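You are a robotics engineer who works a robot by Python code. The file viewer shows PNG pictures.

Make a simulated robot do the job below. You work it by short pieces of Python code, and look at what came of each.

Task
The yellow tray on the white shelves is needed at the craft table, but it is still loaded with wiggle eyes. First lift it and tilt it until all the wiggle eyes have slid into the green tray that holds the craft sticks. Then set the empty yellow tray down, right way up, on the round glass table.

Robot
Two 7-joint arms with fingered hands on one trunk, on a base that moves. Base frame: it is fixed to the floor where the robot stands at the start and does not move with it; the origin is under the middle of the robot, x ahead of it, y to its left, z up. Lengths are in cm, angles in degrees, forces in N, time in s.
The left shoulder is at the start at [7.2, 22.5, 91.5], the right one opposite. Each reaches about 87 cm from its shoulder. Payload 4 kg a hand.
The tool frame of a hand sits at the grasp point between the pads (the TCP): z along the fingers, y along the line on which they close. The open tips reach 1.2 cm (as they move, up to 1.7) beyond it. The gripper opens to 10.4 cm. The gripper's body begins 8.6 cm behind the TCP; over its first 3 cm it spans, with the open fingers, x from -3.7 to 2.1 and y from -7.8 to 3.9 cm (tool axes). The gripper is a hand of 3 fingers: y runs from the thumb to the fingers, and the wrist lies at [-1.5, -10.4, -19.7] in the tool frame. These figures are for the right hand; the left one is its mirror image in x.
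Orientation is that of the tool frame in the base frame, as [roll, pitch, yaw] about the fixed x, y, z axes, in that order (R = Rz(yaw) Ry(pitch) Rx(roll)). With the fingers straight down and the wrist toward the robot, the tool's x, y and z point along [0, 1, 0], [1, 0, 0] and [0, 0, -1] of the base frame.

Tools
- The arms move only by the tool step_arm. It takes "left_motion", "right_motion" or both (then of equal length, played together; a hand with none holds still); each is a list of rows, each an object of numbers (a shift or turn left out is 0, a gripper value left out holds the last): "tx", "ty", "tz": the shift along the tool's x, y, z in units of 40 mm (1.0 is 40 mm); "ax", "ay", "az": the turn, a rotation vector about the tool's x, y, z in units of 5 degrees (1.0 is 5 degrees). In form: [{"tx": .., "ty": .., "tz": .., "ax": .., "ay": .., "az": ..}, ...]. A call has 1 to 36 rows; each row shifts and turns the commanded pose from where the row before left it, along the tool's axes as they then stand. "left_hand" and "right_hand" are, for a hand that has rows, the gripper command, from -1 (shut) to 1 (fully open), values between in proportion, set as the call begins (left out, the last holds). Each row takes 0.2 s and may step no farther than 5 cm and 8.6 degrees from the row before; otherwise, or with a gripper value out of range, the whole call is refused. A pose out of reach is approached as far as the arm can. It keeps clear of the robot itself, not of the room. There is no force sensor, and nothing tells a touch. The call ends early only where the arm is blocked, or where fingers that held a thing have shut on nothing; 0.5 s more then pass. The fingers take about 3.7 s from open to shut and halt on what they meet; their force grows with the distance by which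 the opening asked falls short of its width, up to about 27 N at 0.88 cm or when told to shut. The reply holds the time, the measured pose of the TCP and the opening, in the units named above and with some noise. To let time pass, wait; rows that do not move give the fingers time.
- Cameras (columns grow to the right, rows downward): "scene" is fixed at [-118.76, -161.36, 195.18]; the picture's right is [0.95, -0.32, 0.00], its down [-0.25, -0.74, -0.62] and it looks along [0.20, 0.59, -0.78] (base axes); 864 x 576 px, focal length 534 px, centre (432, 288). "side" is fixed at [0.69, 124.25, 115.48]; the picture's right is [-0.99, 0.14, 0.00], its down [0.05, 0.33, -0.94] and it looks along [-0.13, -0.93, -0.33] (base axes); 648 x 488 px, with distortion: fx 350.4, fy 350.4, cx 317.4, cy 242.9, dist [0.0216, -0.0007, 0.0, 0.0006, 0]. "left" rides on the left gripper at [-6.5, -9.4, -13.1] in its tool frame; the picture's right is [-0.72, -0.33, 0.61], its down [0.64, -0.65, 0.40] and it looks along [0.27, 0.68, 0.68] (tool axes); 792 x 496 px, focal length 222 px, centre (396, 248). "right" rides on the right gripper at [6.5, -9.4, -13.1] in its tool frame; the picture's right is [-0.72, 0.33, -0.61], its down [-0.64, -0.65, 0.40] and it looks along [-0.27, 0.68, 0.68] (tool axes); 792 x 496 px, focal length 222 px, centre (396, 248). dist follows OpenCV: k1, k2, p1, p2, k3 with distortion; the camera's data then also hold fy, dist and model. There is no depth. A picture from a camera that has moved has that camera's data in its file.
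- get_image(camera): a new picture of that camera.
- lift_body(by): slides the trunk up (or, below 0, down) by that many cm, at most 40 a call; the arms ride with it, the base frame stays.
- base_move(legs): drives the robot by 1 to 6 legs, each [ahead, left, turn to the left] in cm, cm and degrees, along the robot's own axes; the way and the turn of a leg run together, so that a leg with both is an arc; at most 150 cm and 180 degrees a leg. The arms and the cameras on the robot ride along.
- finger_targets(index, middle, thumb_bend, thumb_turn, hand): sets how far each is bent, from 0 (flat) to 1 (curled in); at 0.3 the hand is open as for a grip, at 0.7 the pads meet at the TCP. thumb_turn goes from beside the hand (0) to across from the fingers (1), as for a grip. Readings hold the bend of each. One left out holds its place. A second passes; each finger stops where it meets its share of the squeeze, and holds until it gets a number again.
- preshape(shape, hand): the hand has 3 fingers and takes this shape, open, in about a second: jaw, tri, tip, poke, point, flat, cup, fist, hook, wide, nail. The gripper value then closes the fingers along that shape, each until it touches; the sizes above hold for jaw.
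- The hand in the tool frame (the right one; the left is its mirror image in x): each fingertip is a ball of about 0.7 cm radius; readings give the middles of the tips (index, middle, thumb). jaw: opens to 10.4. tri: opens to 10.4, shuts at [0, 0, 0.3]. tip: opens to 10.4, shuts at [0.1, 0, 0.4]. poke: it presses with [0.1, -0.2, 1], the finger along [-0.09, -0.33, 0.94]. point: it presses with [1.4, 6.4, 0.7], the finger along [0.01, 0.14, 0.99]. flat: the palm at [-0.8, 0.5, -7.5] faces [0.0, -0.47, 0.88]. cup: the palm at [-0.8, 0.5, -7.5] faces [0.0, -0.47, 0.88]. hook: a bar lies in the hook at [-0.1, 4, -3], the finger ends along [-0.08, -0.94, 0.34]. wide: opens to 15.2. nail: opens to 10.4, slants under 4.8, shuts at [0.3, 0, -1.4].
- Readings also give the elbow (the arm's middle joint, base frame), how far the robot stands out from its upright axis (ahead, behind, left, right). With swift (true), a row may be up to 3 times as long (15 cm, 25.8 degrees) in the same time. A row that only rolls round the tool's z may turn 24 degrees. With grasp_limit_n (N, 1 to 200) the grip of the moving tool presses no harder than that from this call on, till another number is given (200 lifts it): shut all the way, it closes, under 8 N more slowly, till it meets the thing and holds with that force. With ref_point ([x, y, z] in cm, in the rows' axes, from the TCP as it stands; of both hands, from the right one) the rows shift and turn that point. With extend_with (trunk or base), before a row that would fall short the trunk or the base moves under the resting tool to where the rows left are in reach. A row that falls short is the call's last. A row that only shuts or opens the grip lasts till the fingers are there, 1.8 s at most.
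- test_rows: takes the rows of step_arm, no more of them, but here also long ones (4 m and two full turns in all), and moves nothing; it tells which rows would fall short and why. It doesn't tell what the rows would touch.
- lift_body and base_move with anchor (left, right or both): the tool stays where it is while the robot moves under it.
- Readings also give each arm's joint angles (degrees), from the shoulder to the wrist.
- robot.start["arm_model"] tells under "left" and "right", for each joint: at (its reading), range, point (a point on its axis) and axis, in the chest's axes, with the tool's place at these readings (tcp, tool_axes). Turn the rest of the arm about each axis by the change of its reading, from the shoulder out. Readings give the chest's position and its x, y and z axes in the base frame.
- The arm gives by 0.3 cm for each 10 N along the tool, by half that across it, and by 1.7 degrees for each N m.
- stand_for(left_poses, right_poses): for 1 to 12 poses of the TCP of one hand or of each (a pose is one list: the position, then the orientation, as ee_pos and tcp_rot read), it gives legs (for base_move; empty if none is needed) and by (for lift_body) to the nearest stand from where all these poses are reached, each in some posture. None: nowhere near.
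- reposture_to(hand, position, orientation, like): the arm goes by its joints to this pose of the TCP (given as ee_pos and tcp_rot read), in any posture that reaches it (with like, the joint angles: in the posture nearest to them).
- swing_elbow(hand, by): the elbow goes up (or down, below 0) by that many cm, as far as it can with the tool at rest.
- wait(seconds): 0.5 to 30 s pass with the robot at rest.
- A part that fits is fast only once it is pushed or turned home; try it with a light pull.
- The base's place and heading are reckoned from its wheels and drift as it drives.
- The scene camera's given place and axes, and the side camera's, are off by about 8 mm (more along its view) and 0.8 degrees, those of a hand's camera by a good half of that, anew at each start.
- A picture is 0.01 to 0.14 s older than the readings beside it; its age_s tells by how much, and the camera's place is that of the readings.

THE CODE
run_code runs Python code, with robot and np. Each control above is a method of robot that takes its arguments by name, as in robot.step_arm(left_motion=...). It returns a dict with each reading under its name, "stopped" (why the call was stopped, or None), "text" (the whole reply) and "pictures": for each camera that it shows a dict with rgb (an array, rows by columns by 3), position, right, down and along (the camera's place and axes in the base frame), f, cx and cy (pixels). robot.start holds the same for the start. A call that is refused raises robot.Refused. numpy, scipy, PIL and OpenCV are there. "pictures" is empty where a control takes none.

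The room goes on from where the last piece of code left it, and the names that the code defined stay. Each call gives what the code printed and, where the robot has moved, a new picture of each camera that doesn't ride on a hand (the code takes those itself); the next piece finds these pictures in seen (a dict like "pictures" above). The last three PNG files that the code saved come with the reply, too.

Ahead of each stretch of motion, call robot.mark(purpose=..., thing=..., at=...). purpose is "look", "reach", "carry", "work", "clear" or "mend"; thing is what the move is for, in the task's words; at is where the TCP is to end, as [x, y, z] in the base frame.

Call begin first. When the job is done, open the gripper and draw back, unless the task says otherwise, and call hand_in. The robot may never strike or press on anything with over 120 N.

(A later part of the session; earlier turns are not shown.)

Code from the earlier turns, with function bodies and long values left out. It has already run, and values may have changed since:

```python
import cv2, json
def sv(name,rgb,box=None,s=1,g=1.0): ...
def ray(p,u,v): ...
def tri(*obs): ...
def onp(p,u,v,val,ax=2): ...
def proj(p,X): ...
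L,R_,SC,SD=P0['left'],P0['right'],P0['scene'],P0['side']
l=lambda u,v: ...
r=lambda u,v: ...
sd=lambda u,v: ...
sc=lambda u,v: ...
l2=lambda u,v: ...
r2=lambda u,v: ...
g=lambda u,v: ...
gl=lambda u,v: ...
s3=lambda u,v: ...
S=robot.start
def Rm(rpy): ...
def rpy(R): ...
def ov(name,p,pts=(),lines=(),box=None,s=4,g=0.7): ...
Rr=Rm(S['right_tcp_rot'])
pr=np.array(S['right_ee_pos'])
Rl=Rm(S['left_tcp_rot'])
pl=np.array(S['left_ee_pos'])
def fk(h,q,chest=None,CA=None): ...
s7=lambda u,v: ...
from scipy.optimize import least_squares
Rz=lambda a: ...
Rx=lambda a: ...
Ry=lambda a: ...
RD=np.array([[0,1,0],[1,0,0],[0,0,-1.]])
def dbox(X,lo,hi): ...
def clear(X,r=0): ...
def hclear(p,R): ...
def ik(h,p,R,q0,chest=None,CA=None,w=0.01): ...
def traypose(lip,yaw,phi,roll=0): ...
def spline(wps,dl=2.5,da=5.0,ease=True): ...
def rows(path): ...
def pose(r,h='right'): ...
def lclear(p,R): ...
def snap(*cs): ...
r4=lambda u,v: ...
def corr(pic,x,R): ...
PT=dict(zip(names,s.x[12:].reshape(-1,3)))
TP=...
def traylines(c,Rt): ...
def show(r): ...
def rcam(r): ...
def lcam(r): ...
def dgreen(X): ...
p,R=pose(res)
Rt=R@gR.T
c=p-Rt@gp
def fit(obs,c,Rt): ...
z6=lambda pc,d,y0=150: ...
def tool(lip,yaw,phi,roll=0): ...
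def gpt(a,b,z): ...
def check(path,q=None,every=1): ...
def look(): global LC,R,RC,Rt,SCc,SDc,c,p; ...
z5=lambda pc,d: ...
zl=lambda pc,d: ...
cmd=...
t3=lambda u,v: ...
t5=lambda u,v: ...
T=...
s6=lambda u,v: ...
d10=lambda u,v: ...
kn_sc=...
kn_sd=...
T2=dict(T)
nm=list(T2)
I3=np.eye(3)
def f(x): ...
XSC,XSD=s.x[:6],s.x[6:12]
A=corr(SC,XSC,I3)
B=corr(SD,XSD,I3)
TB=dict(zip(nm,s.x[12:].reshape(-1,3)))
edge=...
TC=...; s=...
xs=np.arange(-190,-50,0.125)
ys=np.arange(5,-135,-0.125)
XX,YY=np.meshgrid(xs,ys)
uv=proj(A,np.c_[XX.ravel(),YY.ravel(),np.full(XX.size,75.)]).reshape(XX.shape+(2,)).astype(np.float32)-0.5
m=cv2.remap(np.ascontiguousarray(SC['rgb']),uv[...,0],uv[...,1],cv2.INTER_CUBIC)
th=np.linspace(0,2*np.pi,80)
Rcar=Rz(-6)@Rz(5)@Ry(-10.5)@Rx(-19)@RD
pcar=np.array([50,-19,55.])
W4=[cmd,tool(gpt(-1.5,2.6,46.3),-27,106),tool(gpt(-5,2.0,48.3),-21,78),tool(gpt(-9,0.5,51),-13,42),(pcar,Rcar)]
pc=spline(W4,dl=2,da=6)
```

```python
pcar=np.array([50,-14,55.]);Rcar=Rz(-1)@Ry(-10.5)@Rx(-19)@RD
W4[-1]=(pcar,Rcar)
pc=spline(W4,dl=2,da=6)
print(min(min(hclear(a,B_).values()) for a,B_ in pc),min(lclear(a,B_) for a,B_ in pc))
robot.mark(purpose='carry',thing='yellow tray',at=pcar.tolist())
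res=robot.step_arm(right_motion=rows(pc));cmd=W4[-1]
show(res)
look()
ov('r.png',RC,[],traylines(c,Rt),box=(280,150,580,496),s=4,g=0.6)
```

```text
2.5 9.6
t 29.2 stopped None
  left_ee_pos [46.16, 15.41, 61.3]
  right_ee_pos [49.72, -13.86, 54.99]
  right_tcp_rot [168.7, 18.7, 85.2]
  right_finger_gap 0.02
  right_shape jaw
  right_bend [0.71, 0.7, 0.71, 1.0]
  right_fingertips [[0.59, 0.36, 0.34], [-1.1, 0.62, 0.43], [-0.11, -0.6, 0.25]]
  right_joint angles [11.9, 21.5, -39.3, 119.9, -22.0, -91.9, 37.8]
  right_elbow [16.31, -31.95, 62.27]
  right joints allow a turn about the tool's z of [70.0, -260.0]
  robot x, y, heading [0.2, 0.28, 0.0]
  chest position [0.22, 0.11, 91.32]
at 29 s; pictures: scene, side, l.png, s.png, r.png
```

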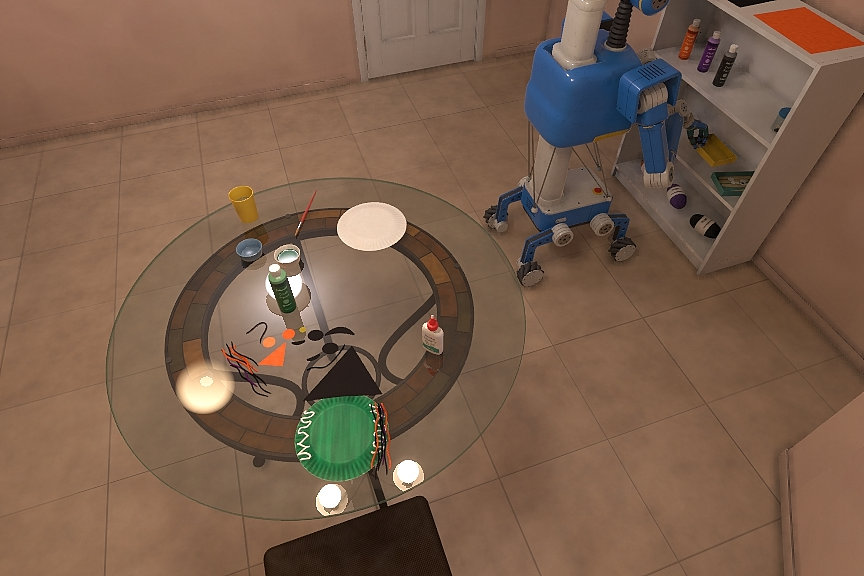

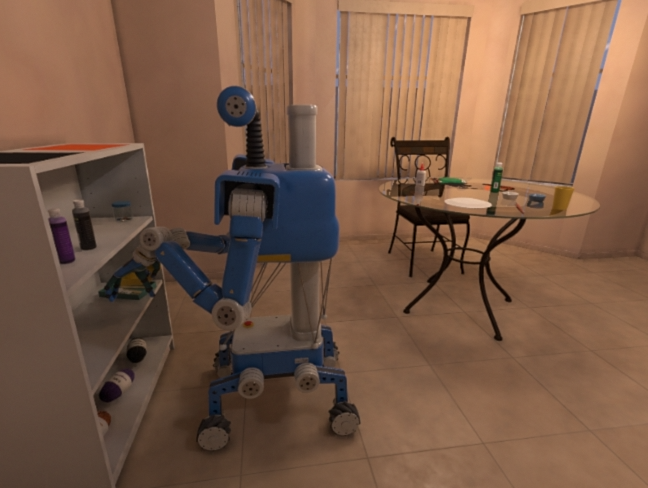

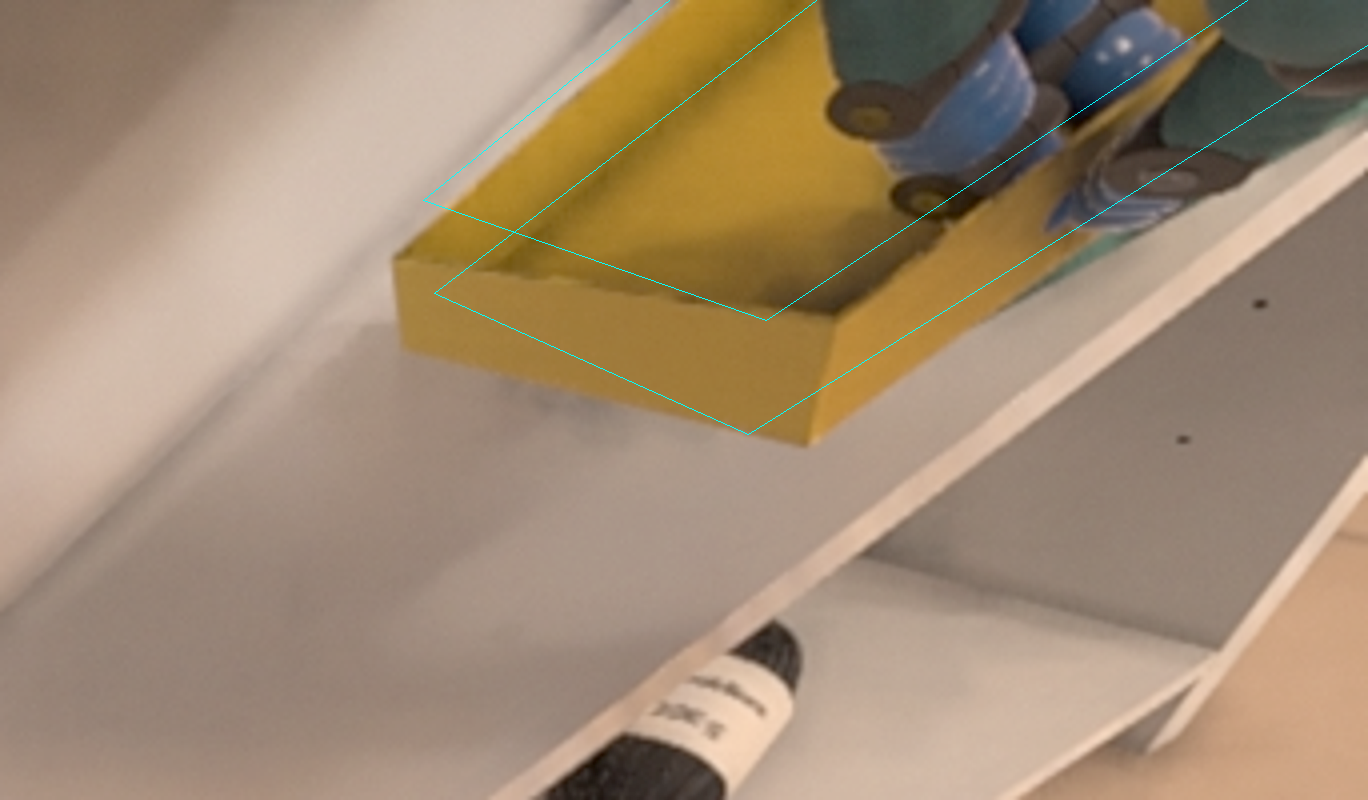

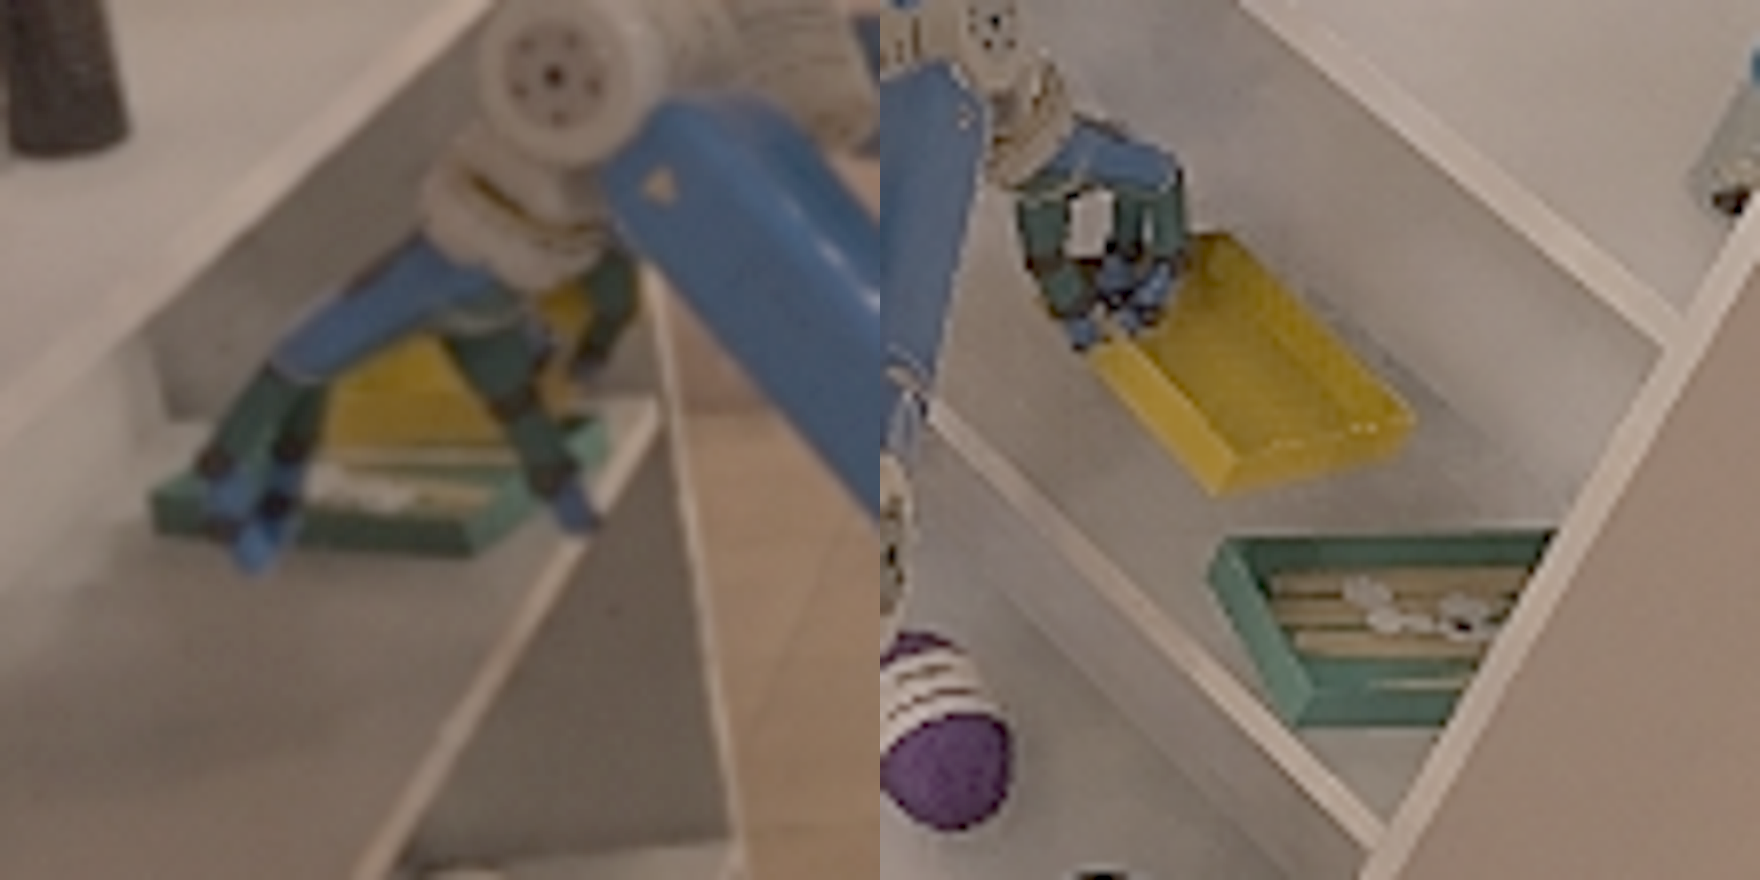

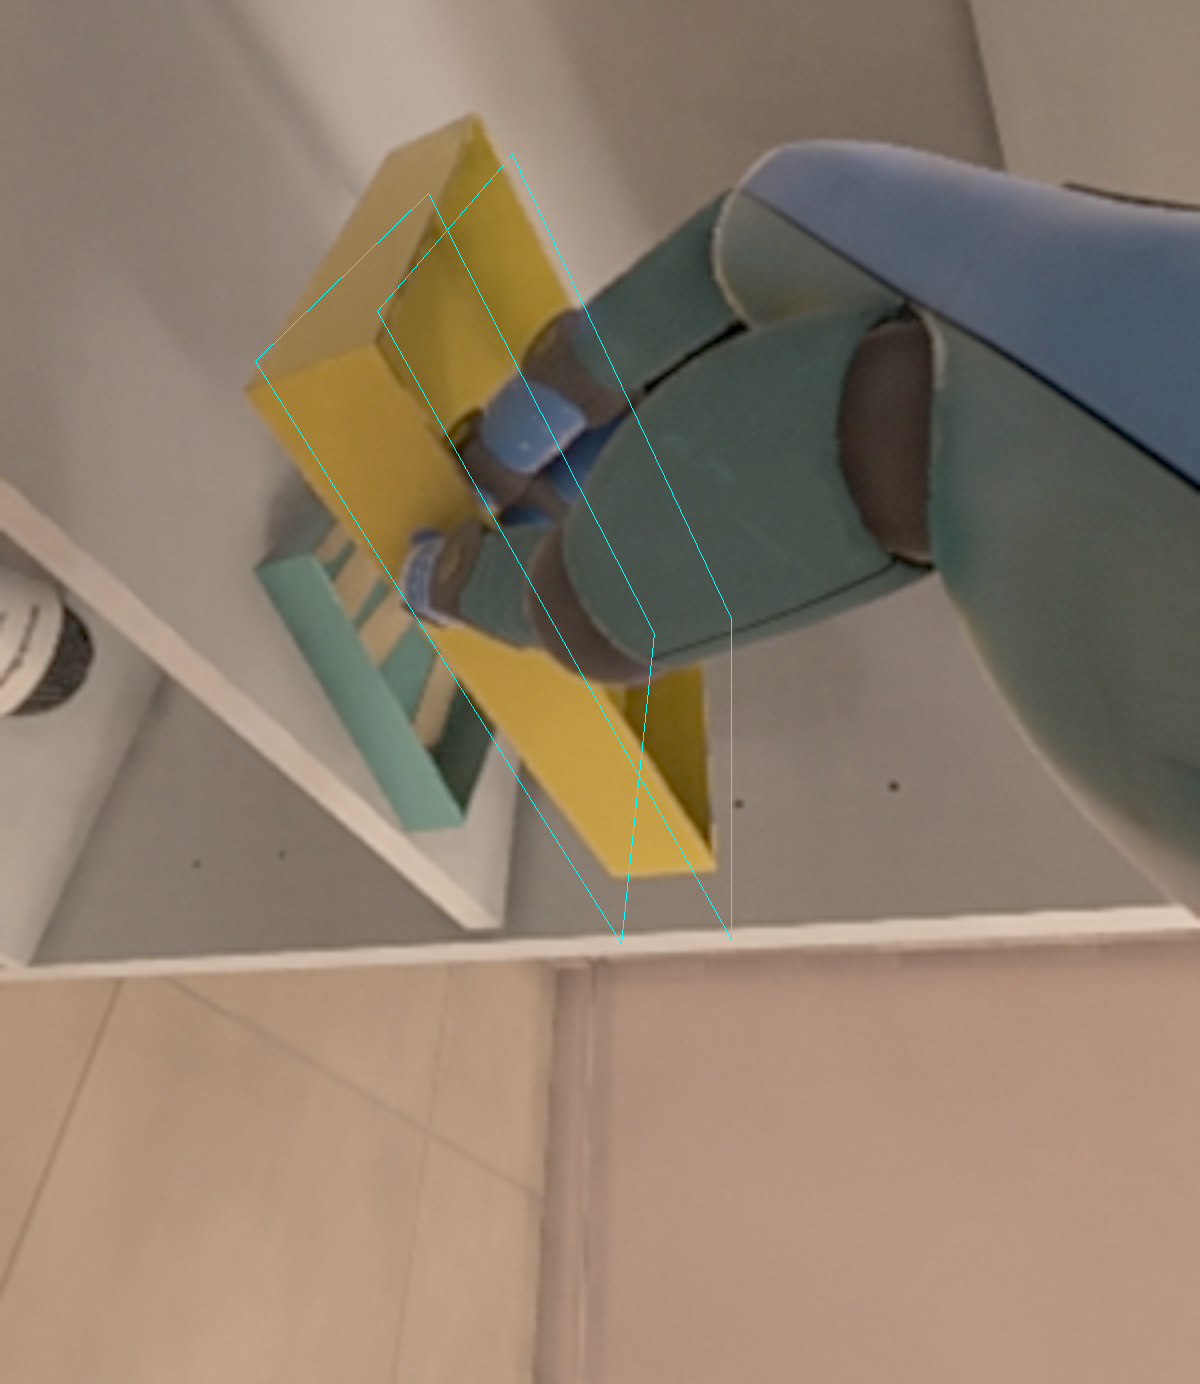

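```python
z4=lambda pc,d:[(k,pc,280+u/4,150+v/4) for k,(u,v) in d.items()]
c7,Rt7,x,e=fit(z4(RC,{'FLt':(375,341),'FLb':(243,391),'BLt':(477,112),'BLb':(388,152),'FRt':(717,870),'FRb':(613,878)})+zl(LC,{'FLt':(836,318),'FLb':(808,448),'BLt':(392,260),'BLb':(402,348)}),c,Rt)
print(e,c7,rpy(Rt7),(c7+TP@Rt7.T).max(0))
gp=Rt7.T@(p-c7);gR=Rt7.T@R;print(gp,rpy(gR@RD.T))
robot.mark(purpose='carry',thing='yellow tray',at=[-71,-52,85])
res=robot.base_move(legs=[[-16,0,0]]);show(res)
if res['stopped'] is None and res['right_ee_pos'][0]<37:
    res=robot.lift_body(by=30);show(res)
    look()
    ov('r.png',RC,[],traylines(c,Rt),s=2,g=0.6)
```

```text
0.6903307071957528 [ 54.8  -17.51  53.35] [ 1.64  0.75 -1.73] [60.44 -9.   56.36]
[-5.21  3.54  1.47] [-20.73 -11.43   0.93]
t 30.9 stopped None
  left_ee_pos [30.4, 15.5, 61.17]
  right_ee_pos [34.21, -13.98, 54.97]
  right_tcp_rot [168.7, 18.6, 85.4]
  right_finger_gap 0.02
  right_shape jaw
  right_bend [0.71, 0.7, 0.71, 1.0]
  right_fingertips [[0.59, 0.56, 0.3], [-1.15, 0.6, 0.37], [-0.11, -0.6, 0.25]]
  right_joint angles [11.9, 21.5, -39.3, 119.9, -21.9, -91.9, 37.7]
  right_elbow [0.67, -31.92, 61.98]
  robot x, y, heading [-15.72, -0.05, 0.1]
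  chest position [-15.59, -0.1, 91.45]
t 35.2 stopped None
  left_ee_pos [30.45, 15.41, 91.13]
  right_ee_pos [34.45, -13.86, 84.93]
  right_tcp_rot [168.6, 18.7, 85.3]
  right_finger_gap 0.02
  right_shape jaw
  right_bend [0.71, 0.7, 0.71, 1.0]
  right_fingertips [[0.63, 0.39, 0.28], [-1.11, 0.59, 0.38], [-0.11, -0.6, 0.25]]
  right_joint angles [11.8, 21.4, -39.2, 119.8, -21.9, -91.8, 37.7]
  right_elbow [0.85, -32.25, 92.12]
  robot x, y, heading [-15.7, -0.05, 0.1]
  chest position [-15.38, -0.02, 121.41]
at 35 s; pictures: scene, side, l.png, s.png, r.png
```

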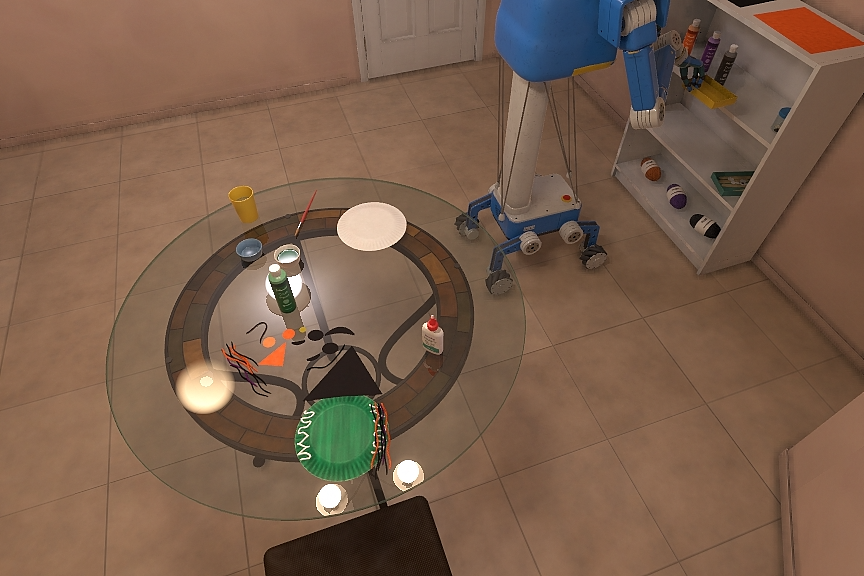

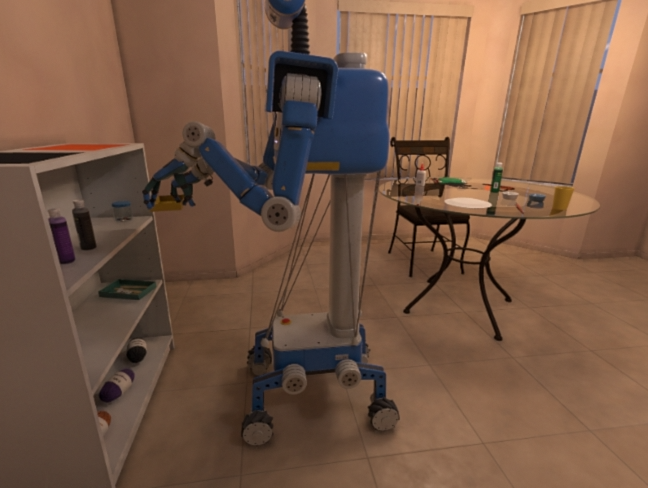

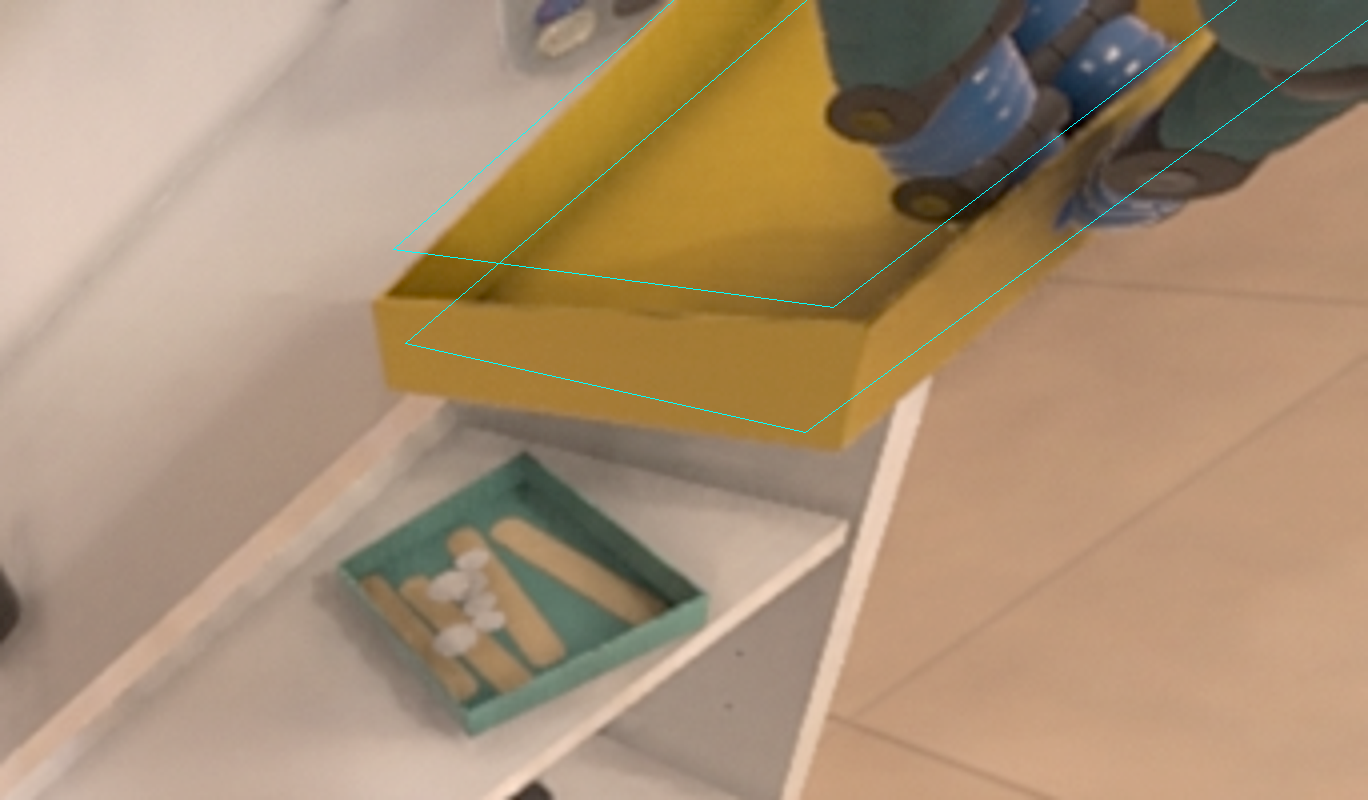

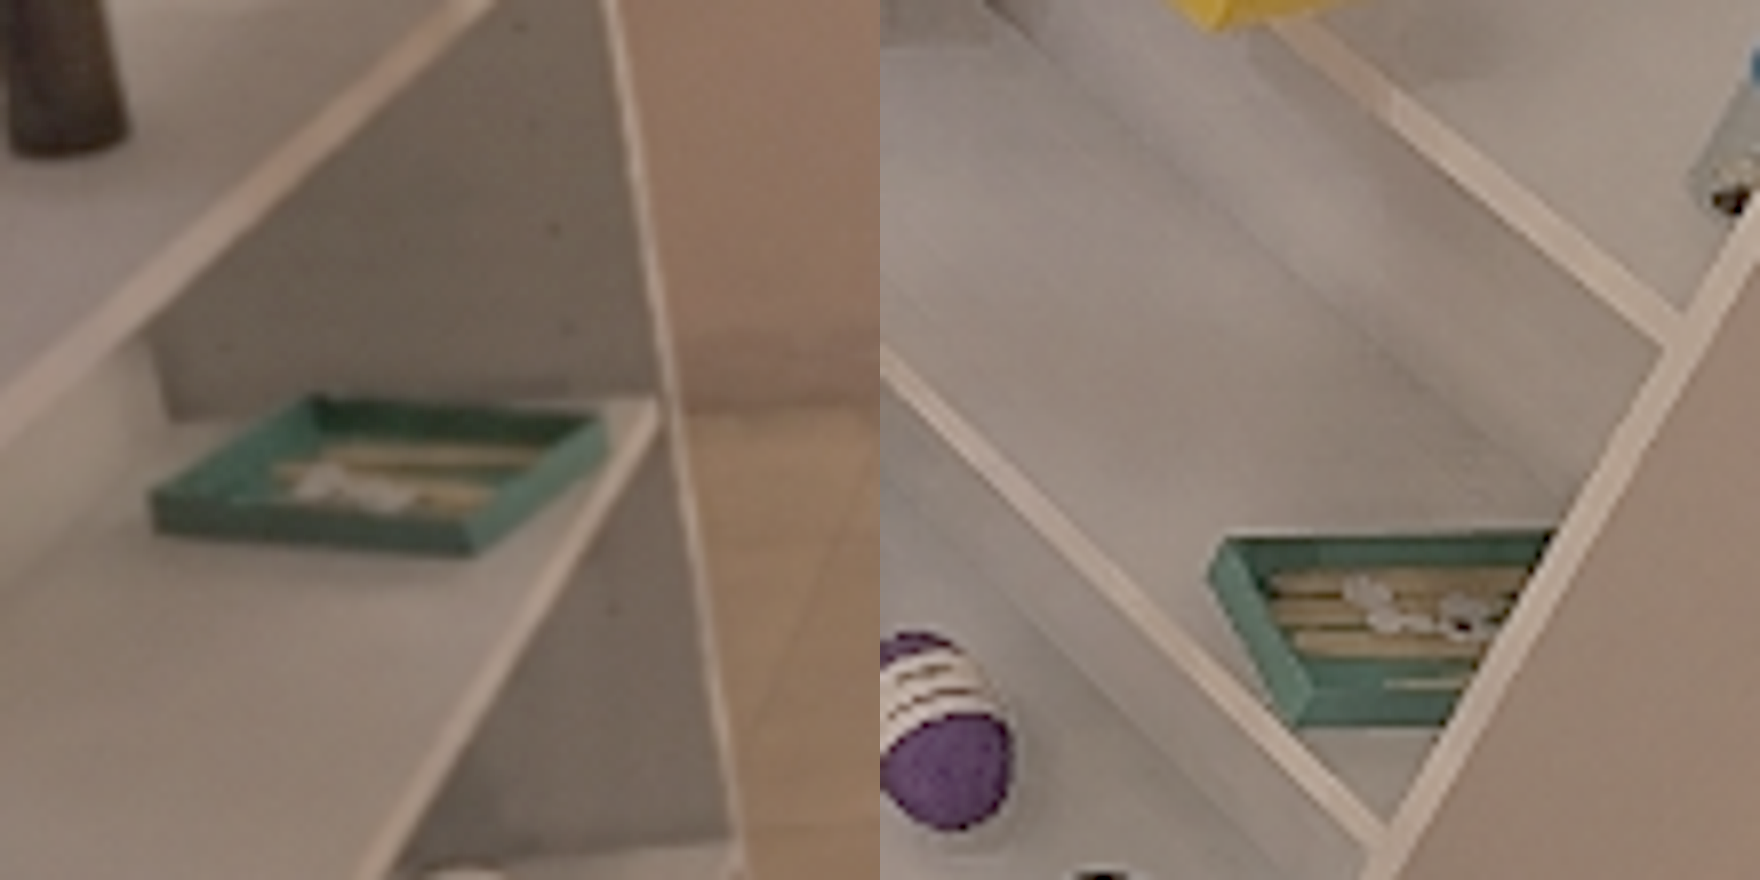

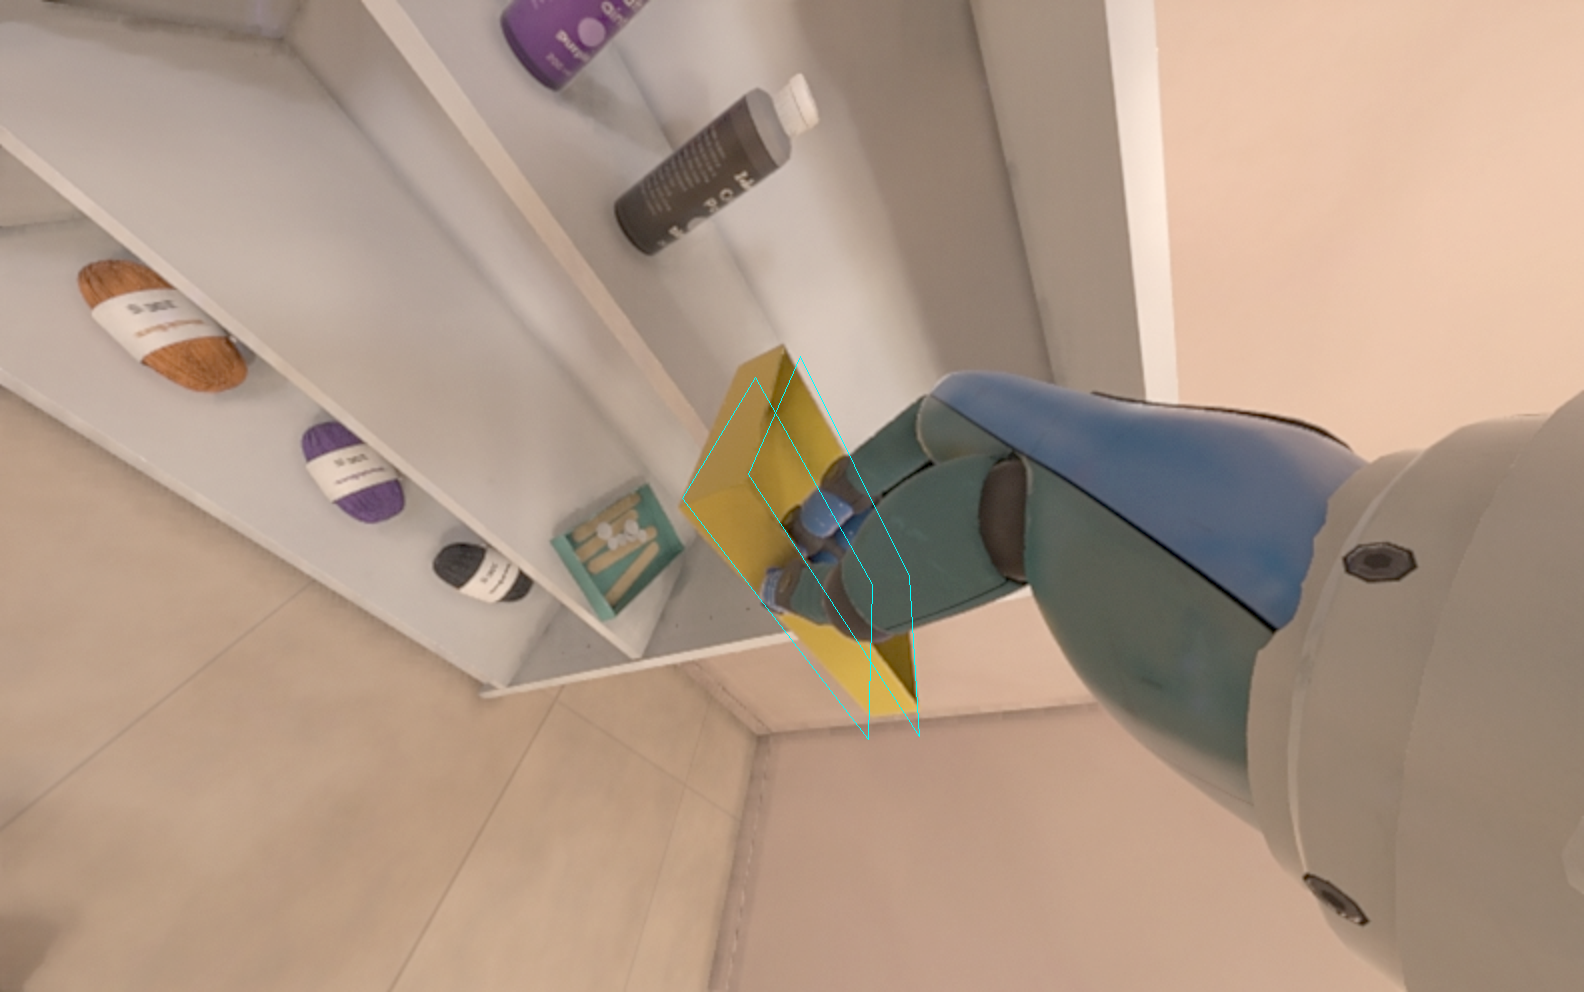

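```python
robot.mark(purpose='carry',thing='yellow tray',at=[-71,-52,85])
res=robot.base_move(legs=[[25.6,-24.9,-135]]);show(res)
look()
ov('r.png',RC,[],traylines(c,Rt),s=2,g=0.8)
ov('l.png',LC,[],traylines(c,Rt),s=2,g=0.8)
A1=corr(SCc,XSC,I3);B1=corr(SDc,XSD,I3)
ov('s.png',A1,[],traylines(c,Rt),box=(320,130,580,370),s=5)
```

```text
t 41.3 stopped None
  left_ee_pos [-43.4, -71.17, 91.19]
  right_ee_pos [-68.19, -55.17, 85.0]
  right_tcp_rot [168.7, 18.6, -44.7]
  right_finger_gap 0.02
  right_shape jaw
  right_bend [0.71, 0.71, 0.71, 1.0]
  right_fingertips [[0.55, 0.44, 0.3], [-1.34, 0.47, 0.21], [-0.02, -0.65, 0.23]]
  right_joint angles [11.8, 21.5, -39.2, 120.0, -21.9, -91.9, 37.7]
  right_elbow [-60.81, -17.72, 92.16]
  robot x, y, heading [-25.73, -25.98, -130.0]
  chest position [-25.6, -26.0, 121.47]
at 41 s; pictures: scene, side, r.png, l.png, s.png
```

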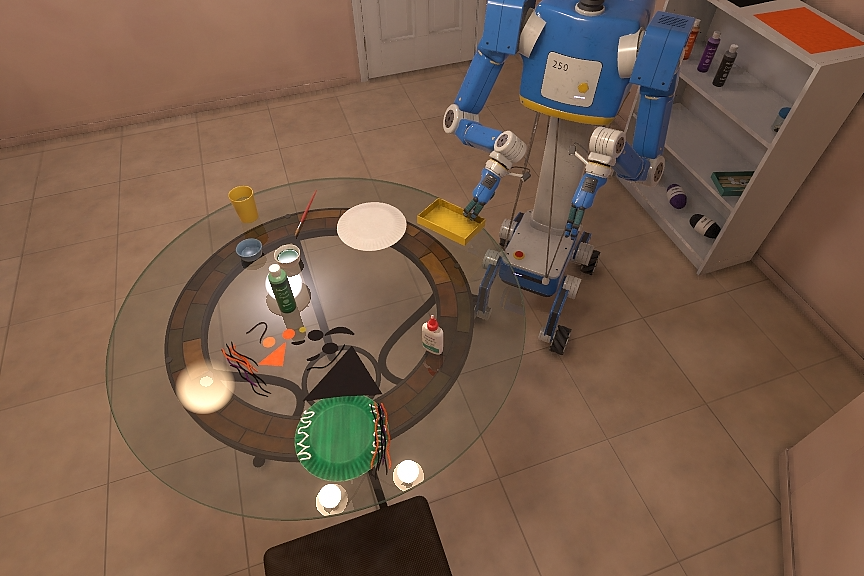

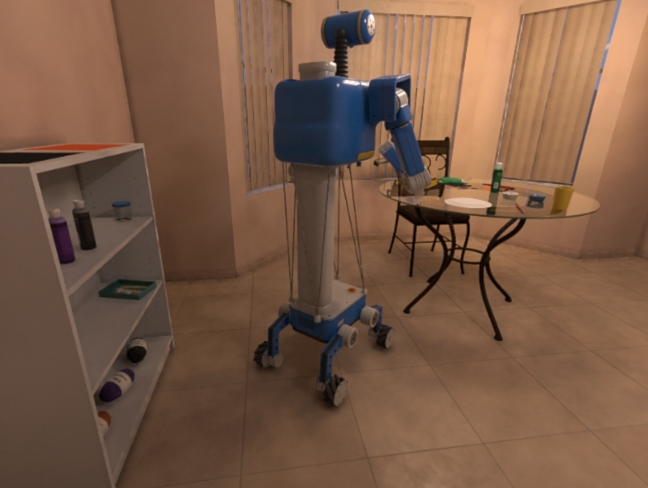

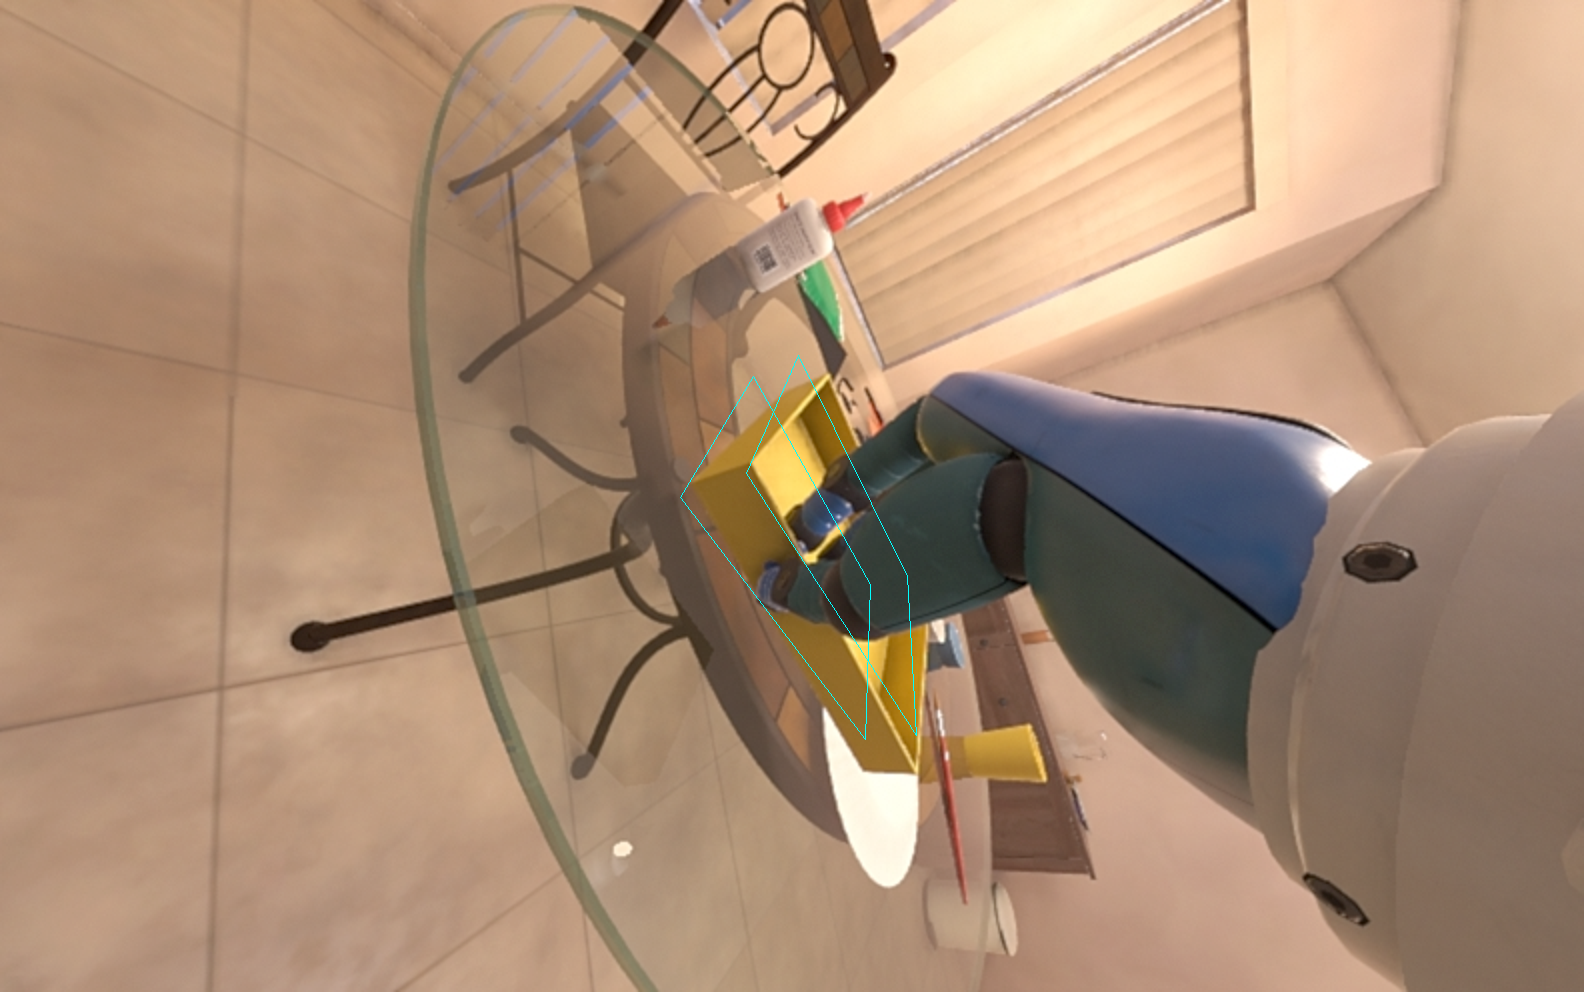

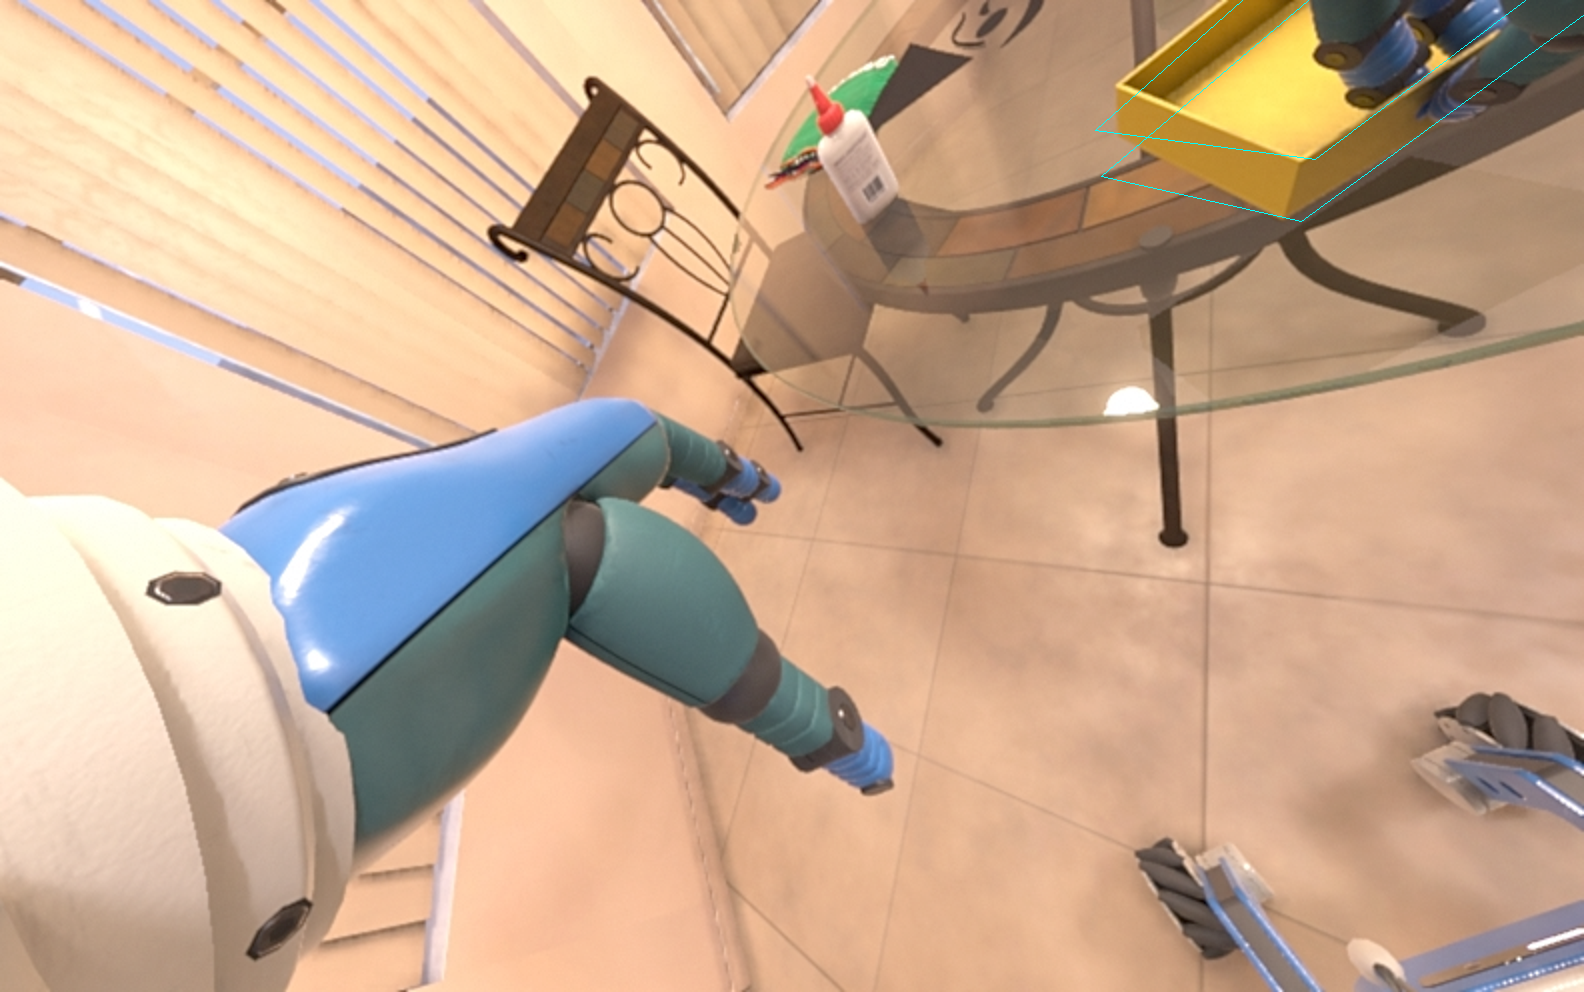

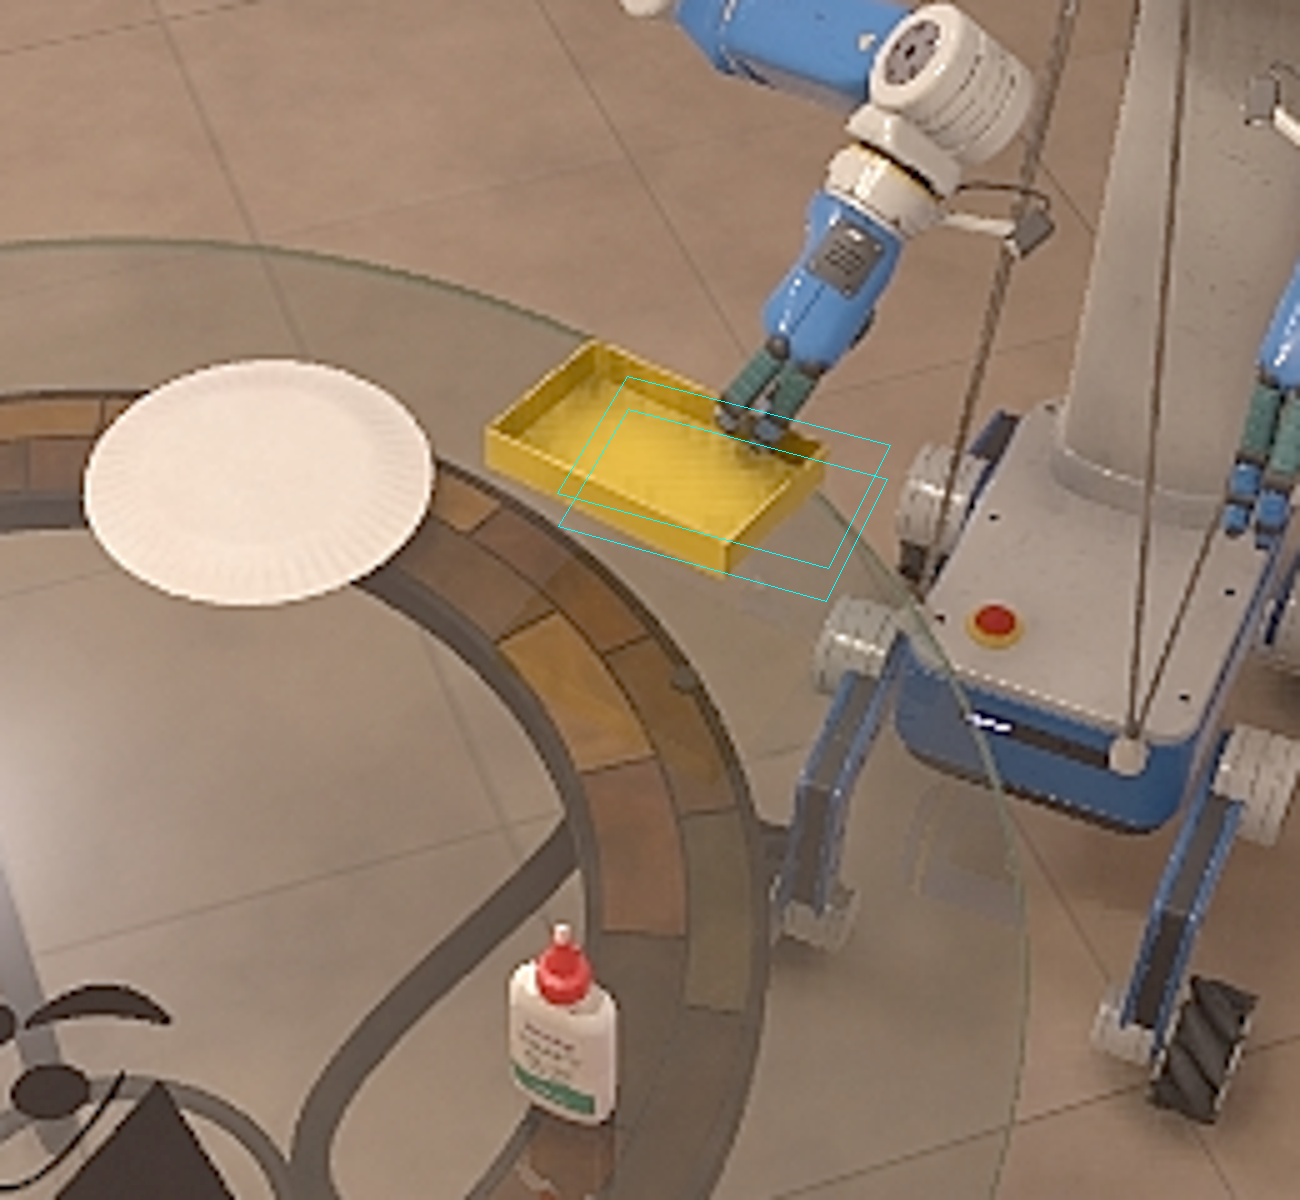

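```python
z2=lambda pc,d:[(k,pc,u/2,v/2) for k,(u,v) in d.items()]
c8,Rt8,x,e=fit(z2(RC,{'FLt':(750,460),'FLb':(689,484),'BLt':(830,374),'FRt':(916,773),'FRb':(863,771)})+z2(LC,{'FLt':(1300,162),'FLb':(1288,219),'BLt':(1116,87),'BLb':(1121,136)}),c,Rt)
print(e,c8,rpy(Rt8),(c8+TP@Rt8.T).min(0))
gp=Rt8.T@(p-c8);gR=Rt8.T@R;print(gp,rpy(gR@RD.T))
a=tri((RC,869/2,196/2),(LC,808/2,76/2));b=tri((RC,650/2,329/2),(LC,929/2,297/2));print(a,b,(a[0]+b[0])/2)
print('foot',tri((RC,308/2,637/2),(LC,1173/2,539/2)))
print('pad',tri((RC,683/2,470/2),(LC,1155/2,236/2)))
print('glue base',tri((RC,761/2,293/2),(LC,899/2,195/2)))
cs,Rs_,x,e=fit([(k,A1,320+u/5,130+v/5) for k,(u,v) in {'FRt':(595,341),'BRt':(486,430),'BRb':(487,466),'BLt':(726,543),'BLb':(724,577),'FLt':(827,447)}.items()],c8,Rt8);print('scene',cs,rpy(Rs_),e)
sv('r.png',RC['rgb'],(300,85,450,260),7,1.3)
sv('l.png',LC['rgb'],(380,25,620,170),6,1.3)
```

```text
1.236008610610491 [-74.39 -55.84  83.83] [   1.59   -4.23 -140.05] [-83.86 -65.66  83.2 ]
[-5.09  3.51  1.45] [-19.86  -6.28   9.07]
(array([-90.96, -92.64,  90.34]), array([0.17, 0.17])) (array([-90.18, -92.33,  60.61]), array([0.08, 0.08])) [-90.57 -92.48  75.47]
foot (array([-78.31, -65.22,   3.08]), array([0.39, 0.39]))
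pad (array([-75.15, -64.62,  75.14]), array([0.01, 0.01]))
glue base (array([-91.62, -89.99,  75.72]), array([0.29, 0.29]))
scene [-77.86 -54.71  84.89] [   2.07   -4.55 -144.45] 0.1752880163764262
at 41 s; pictures: r.png, l.png
```

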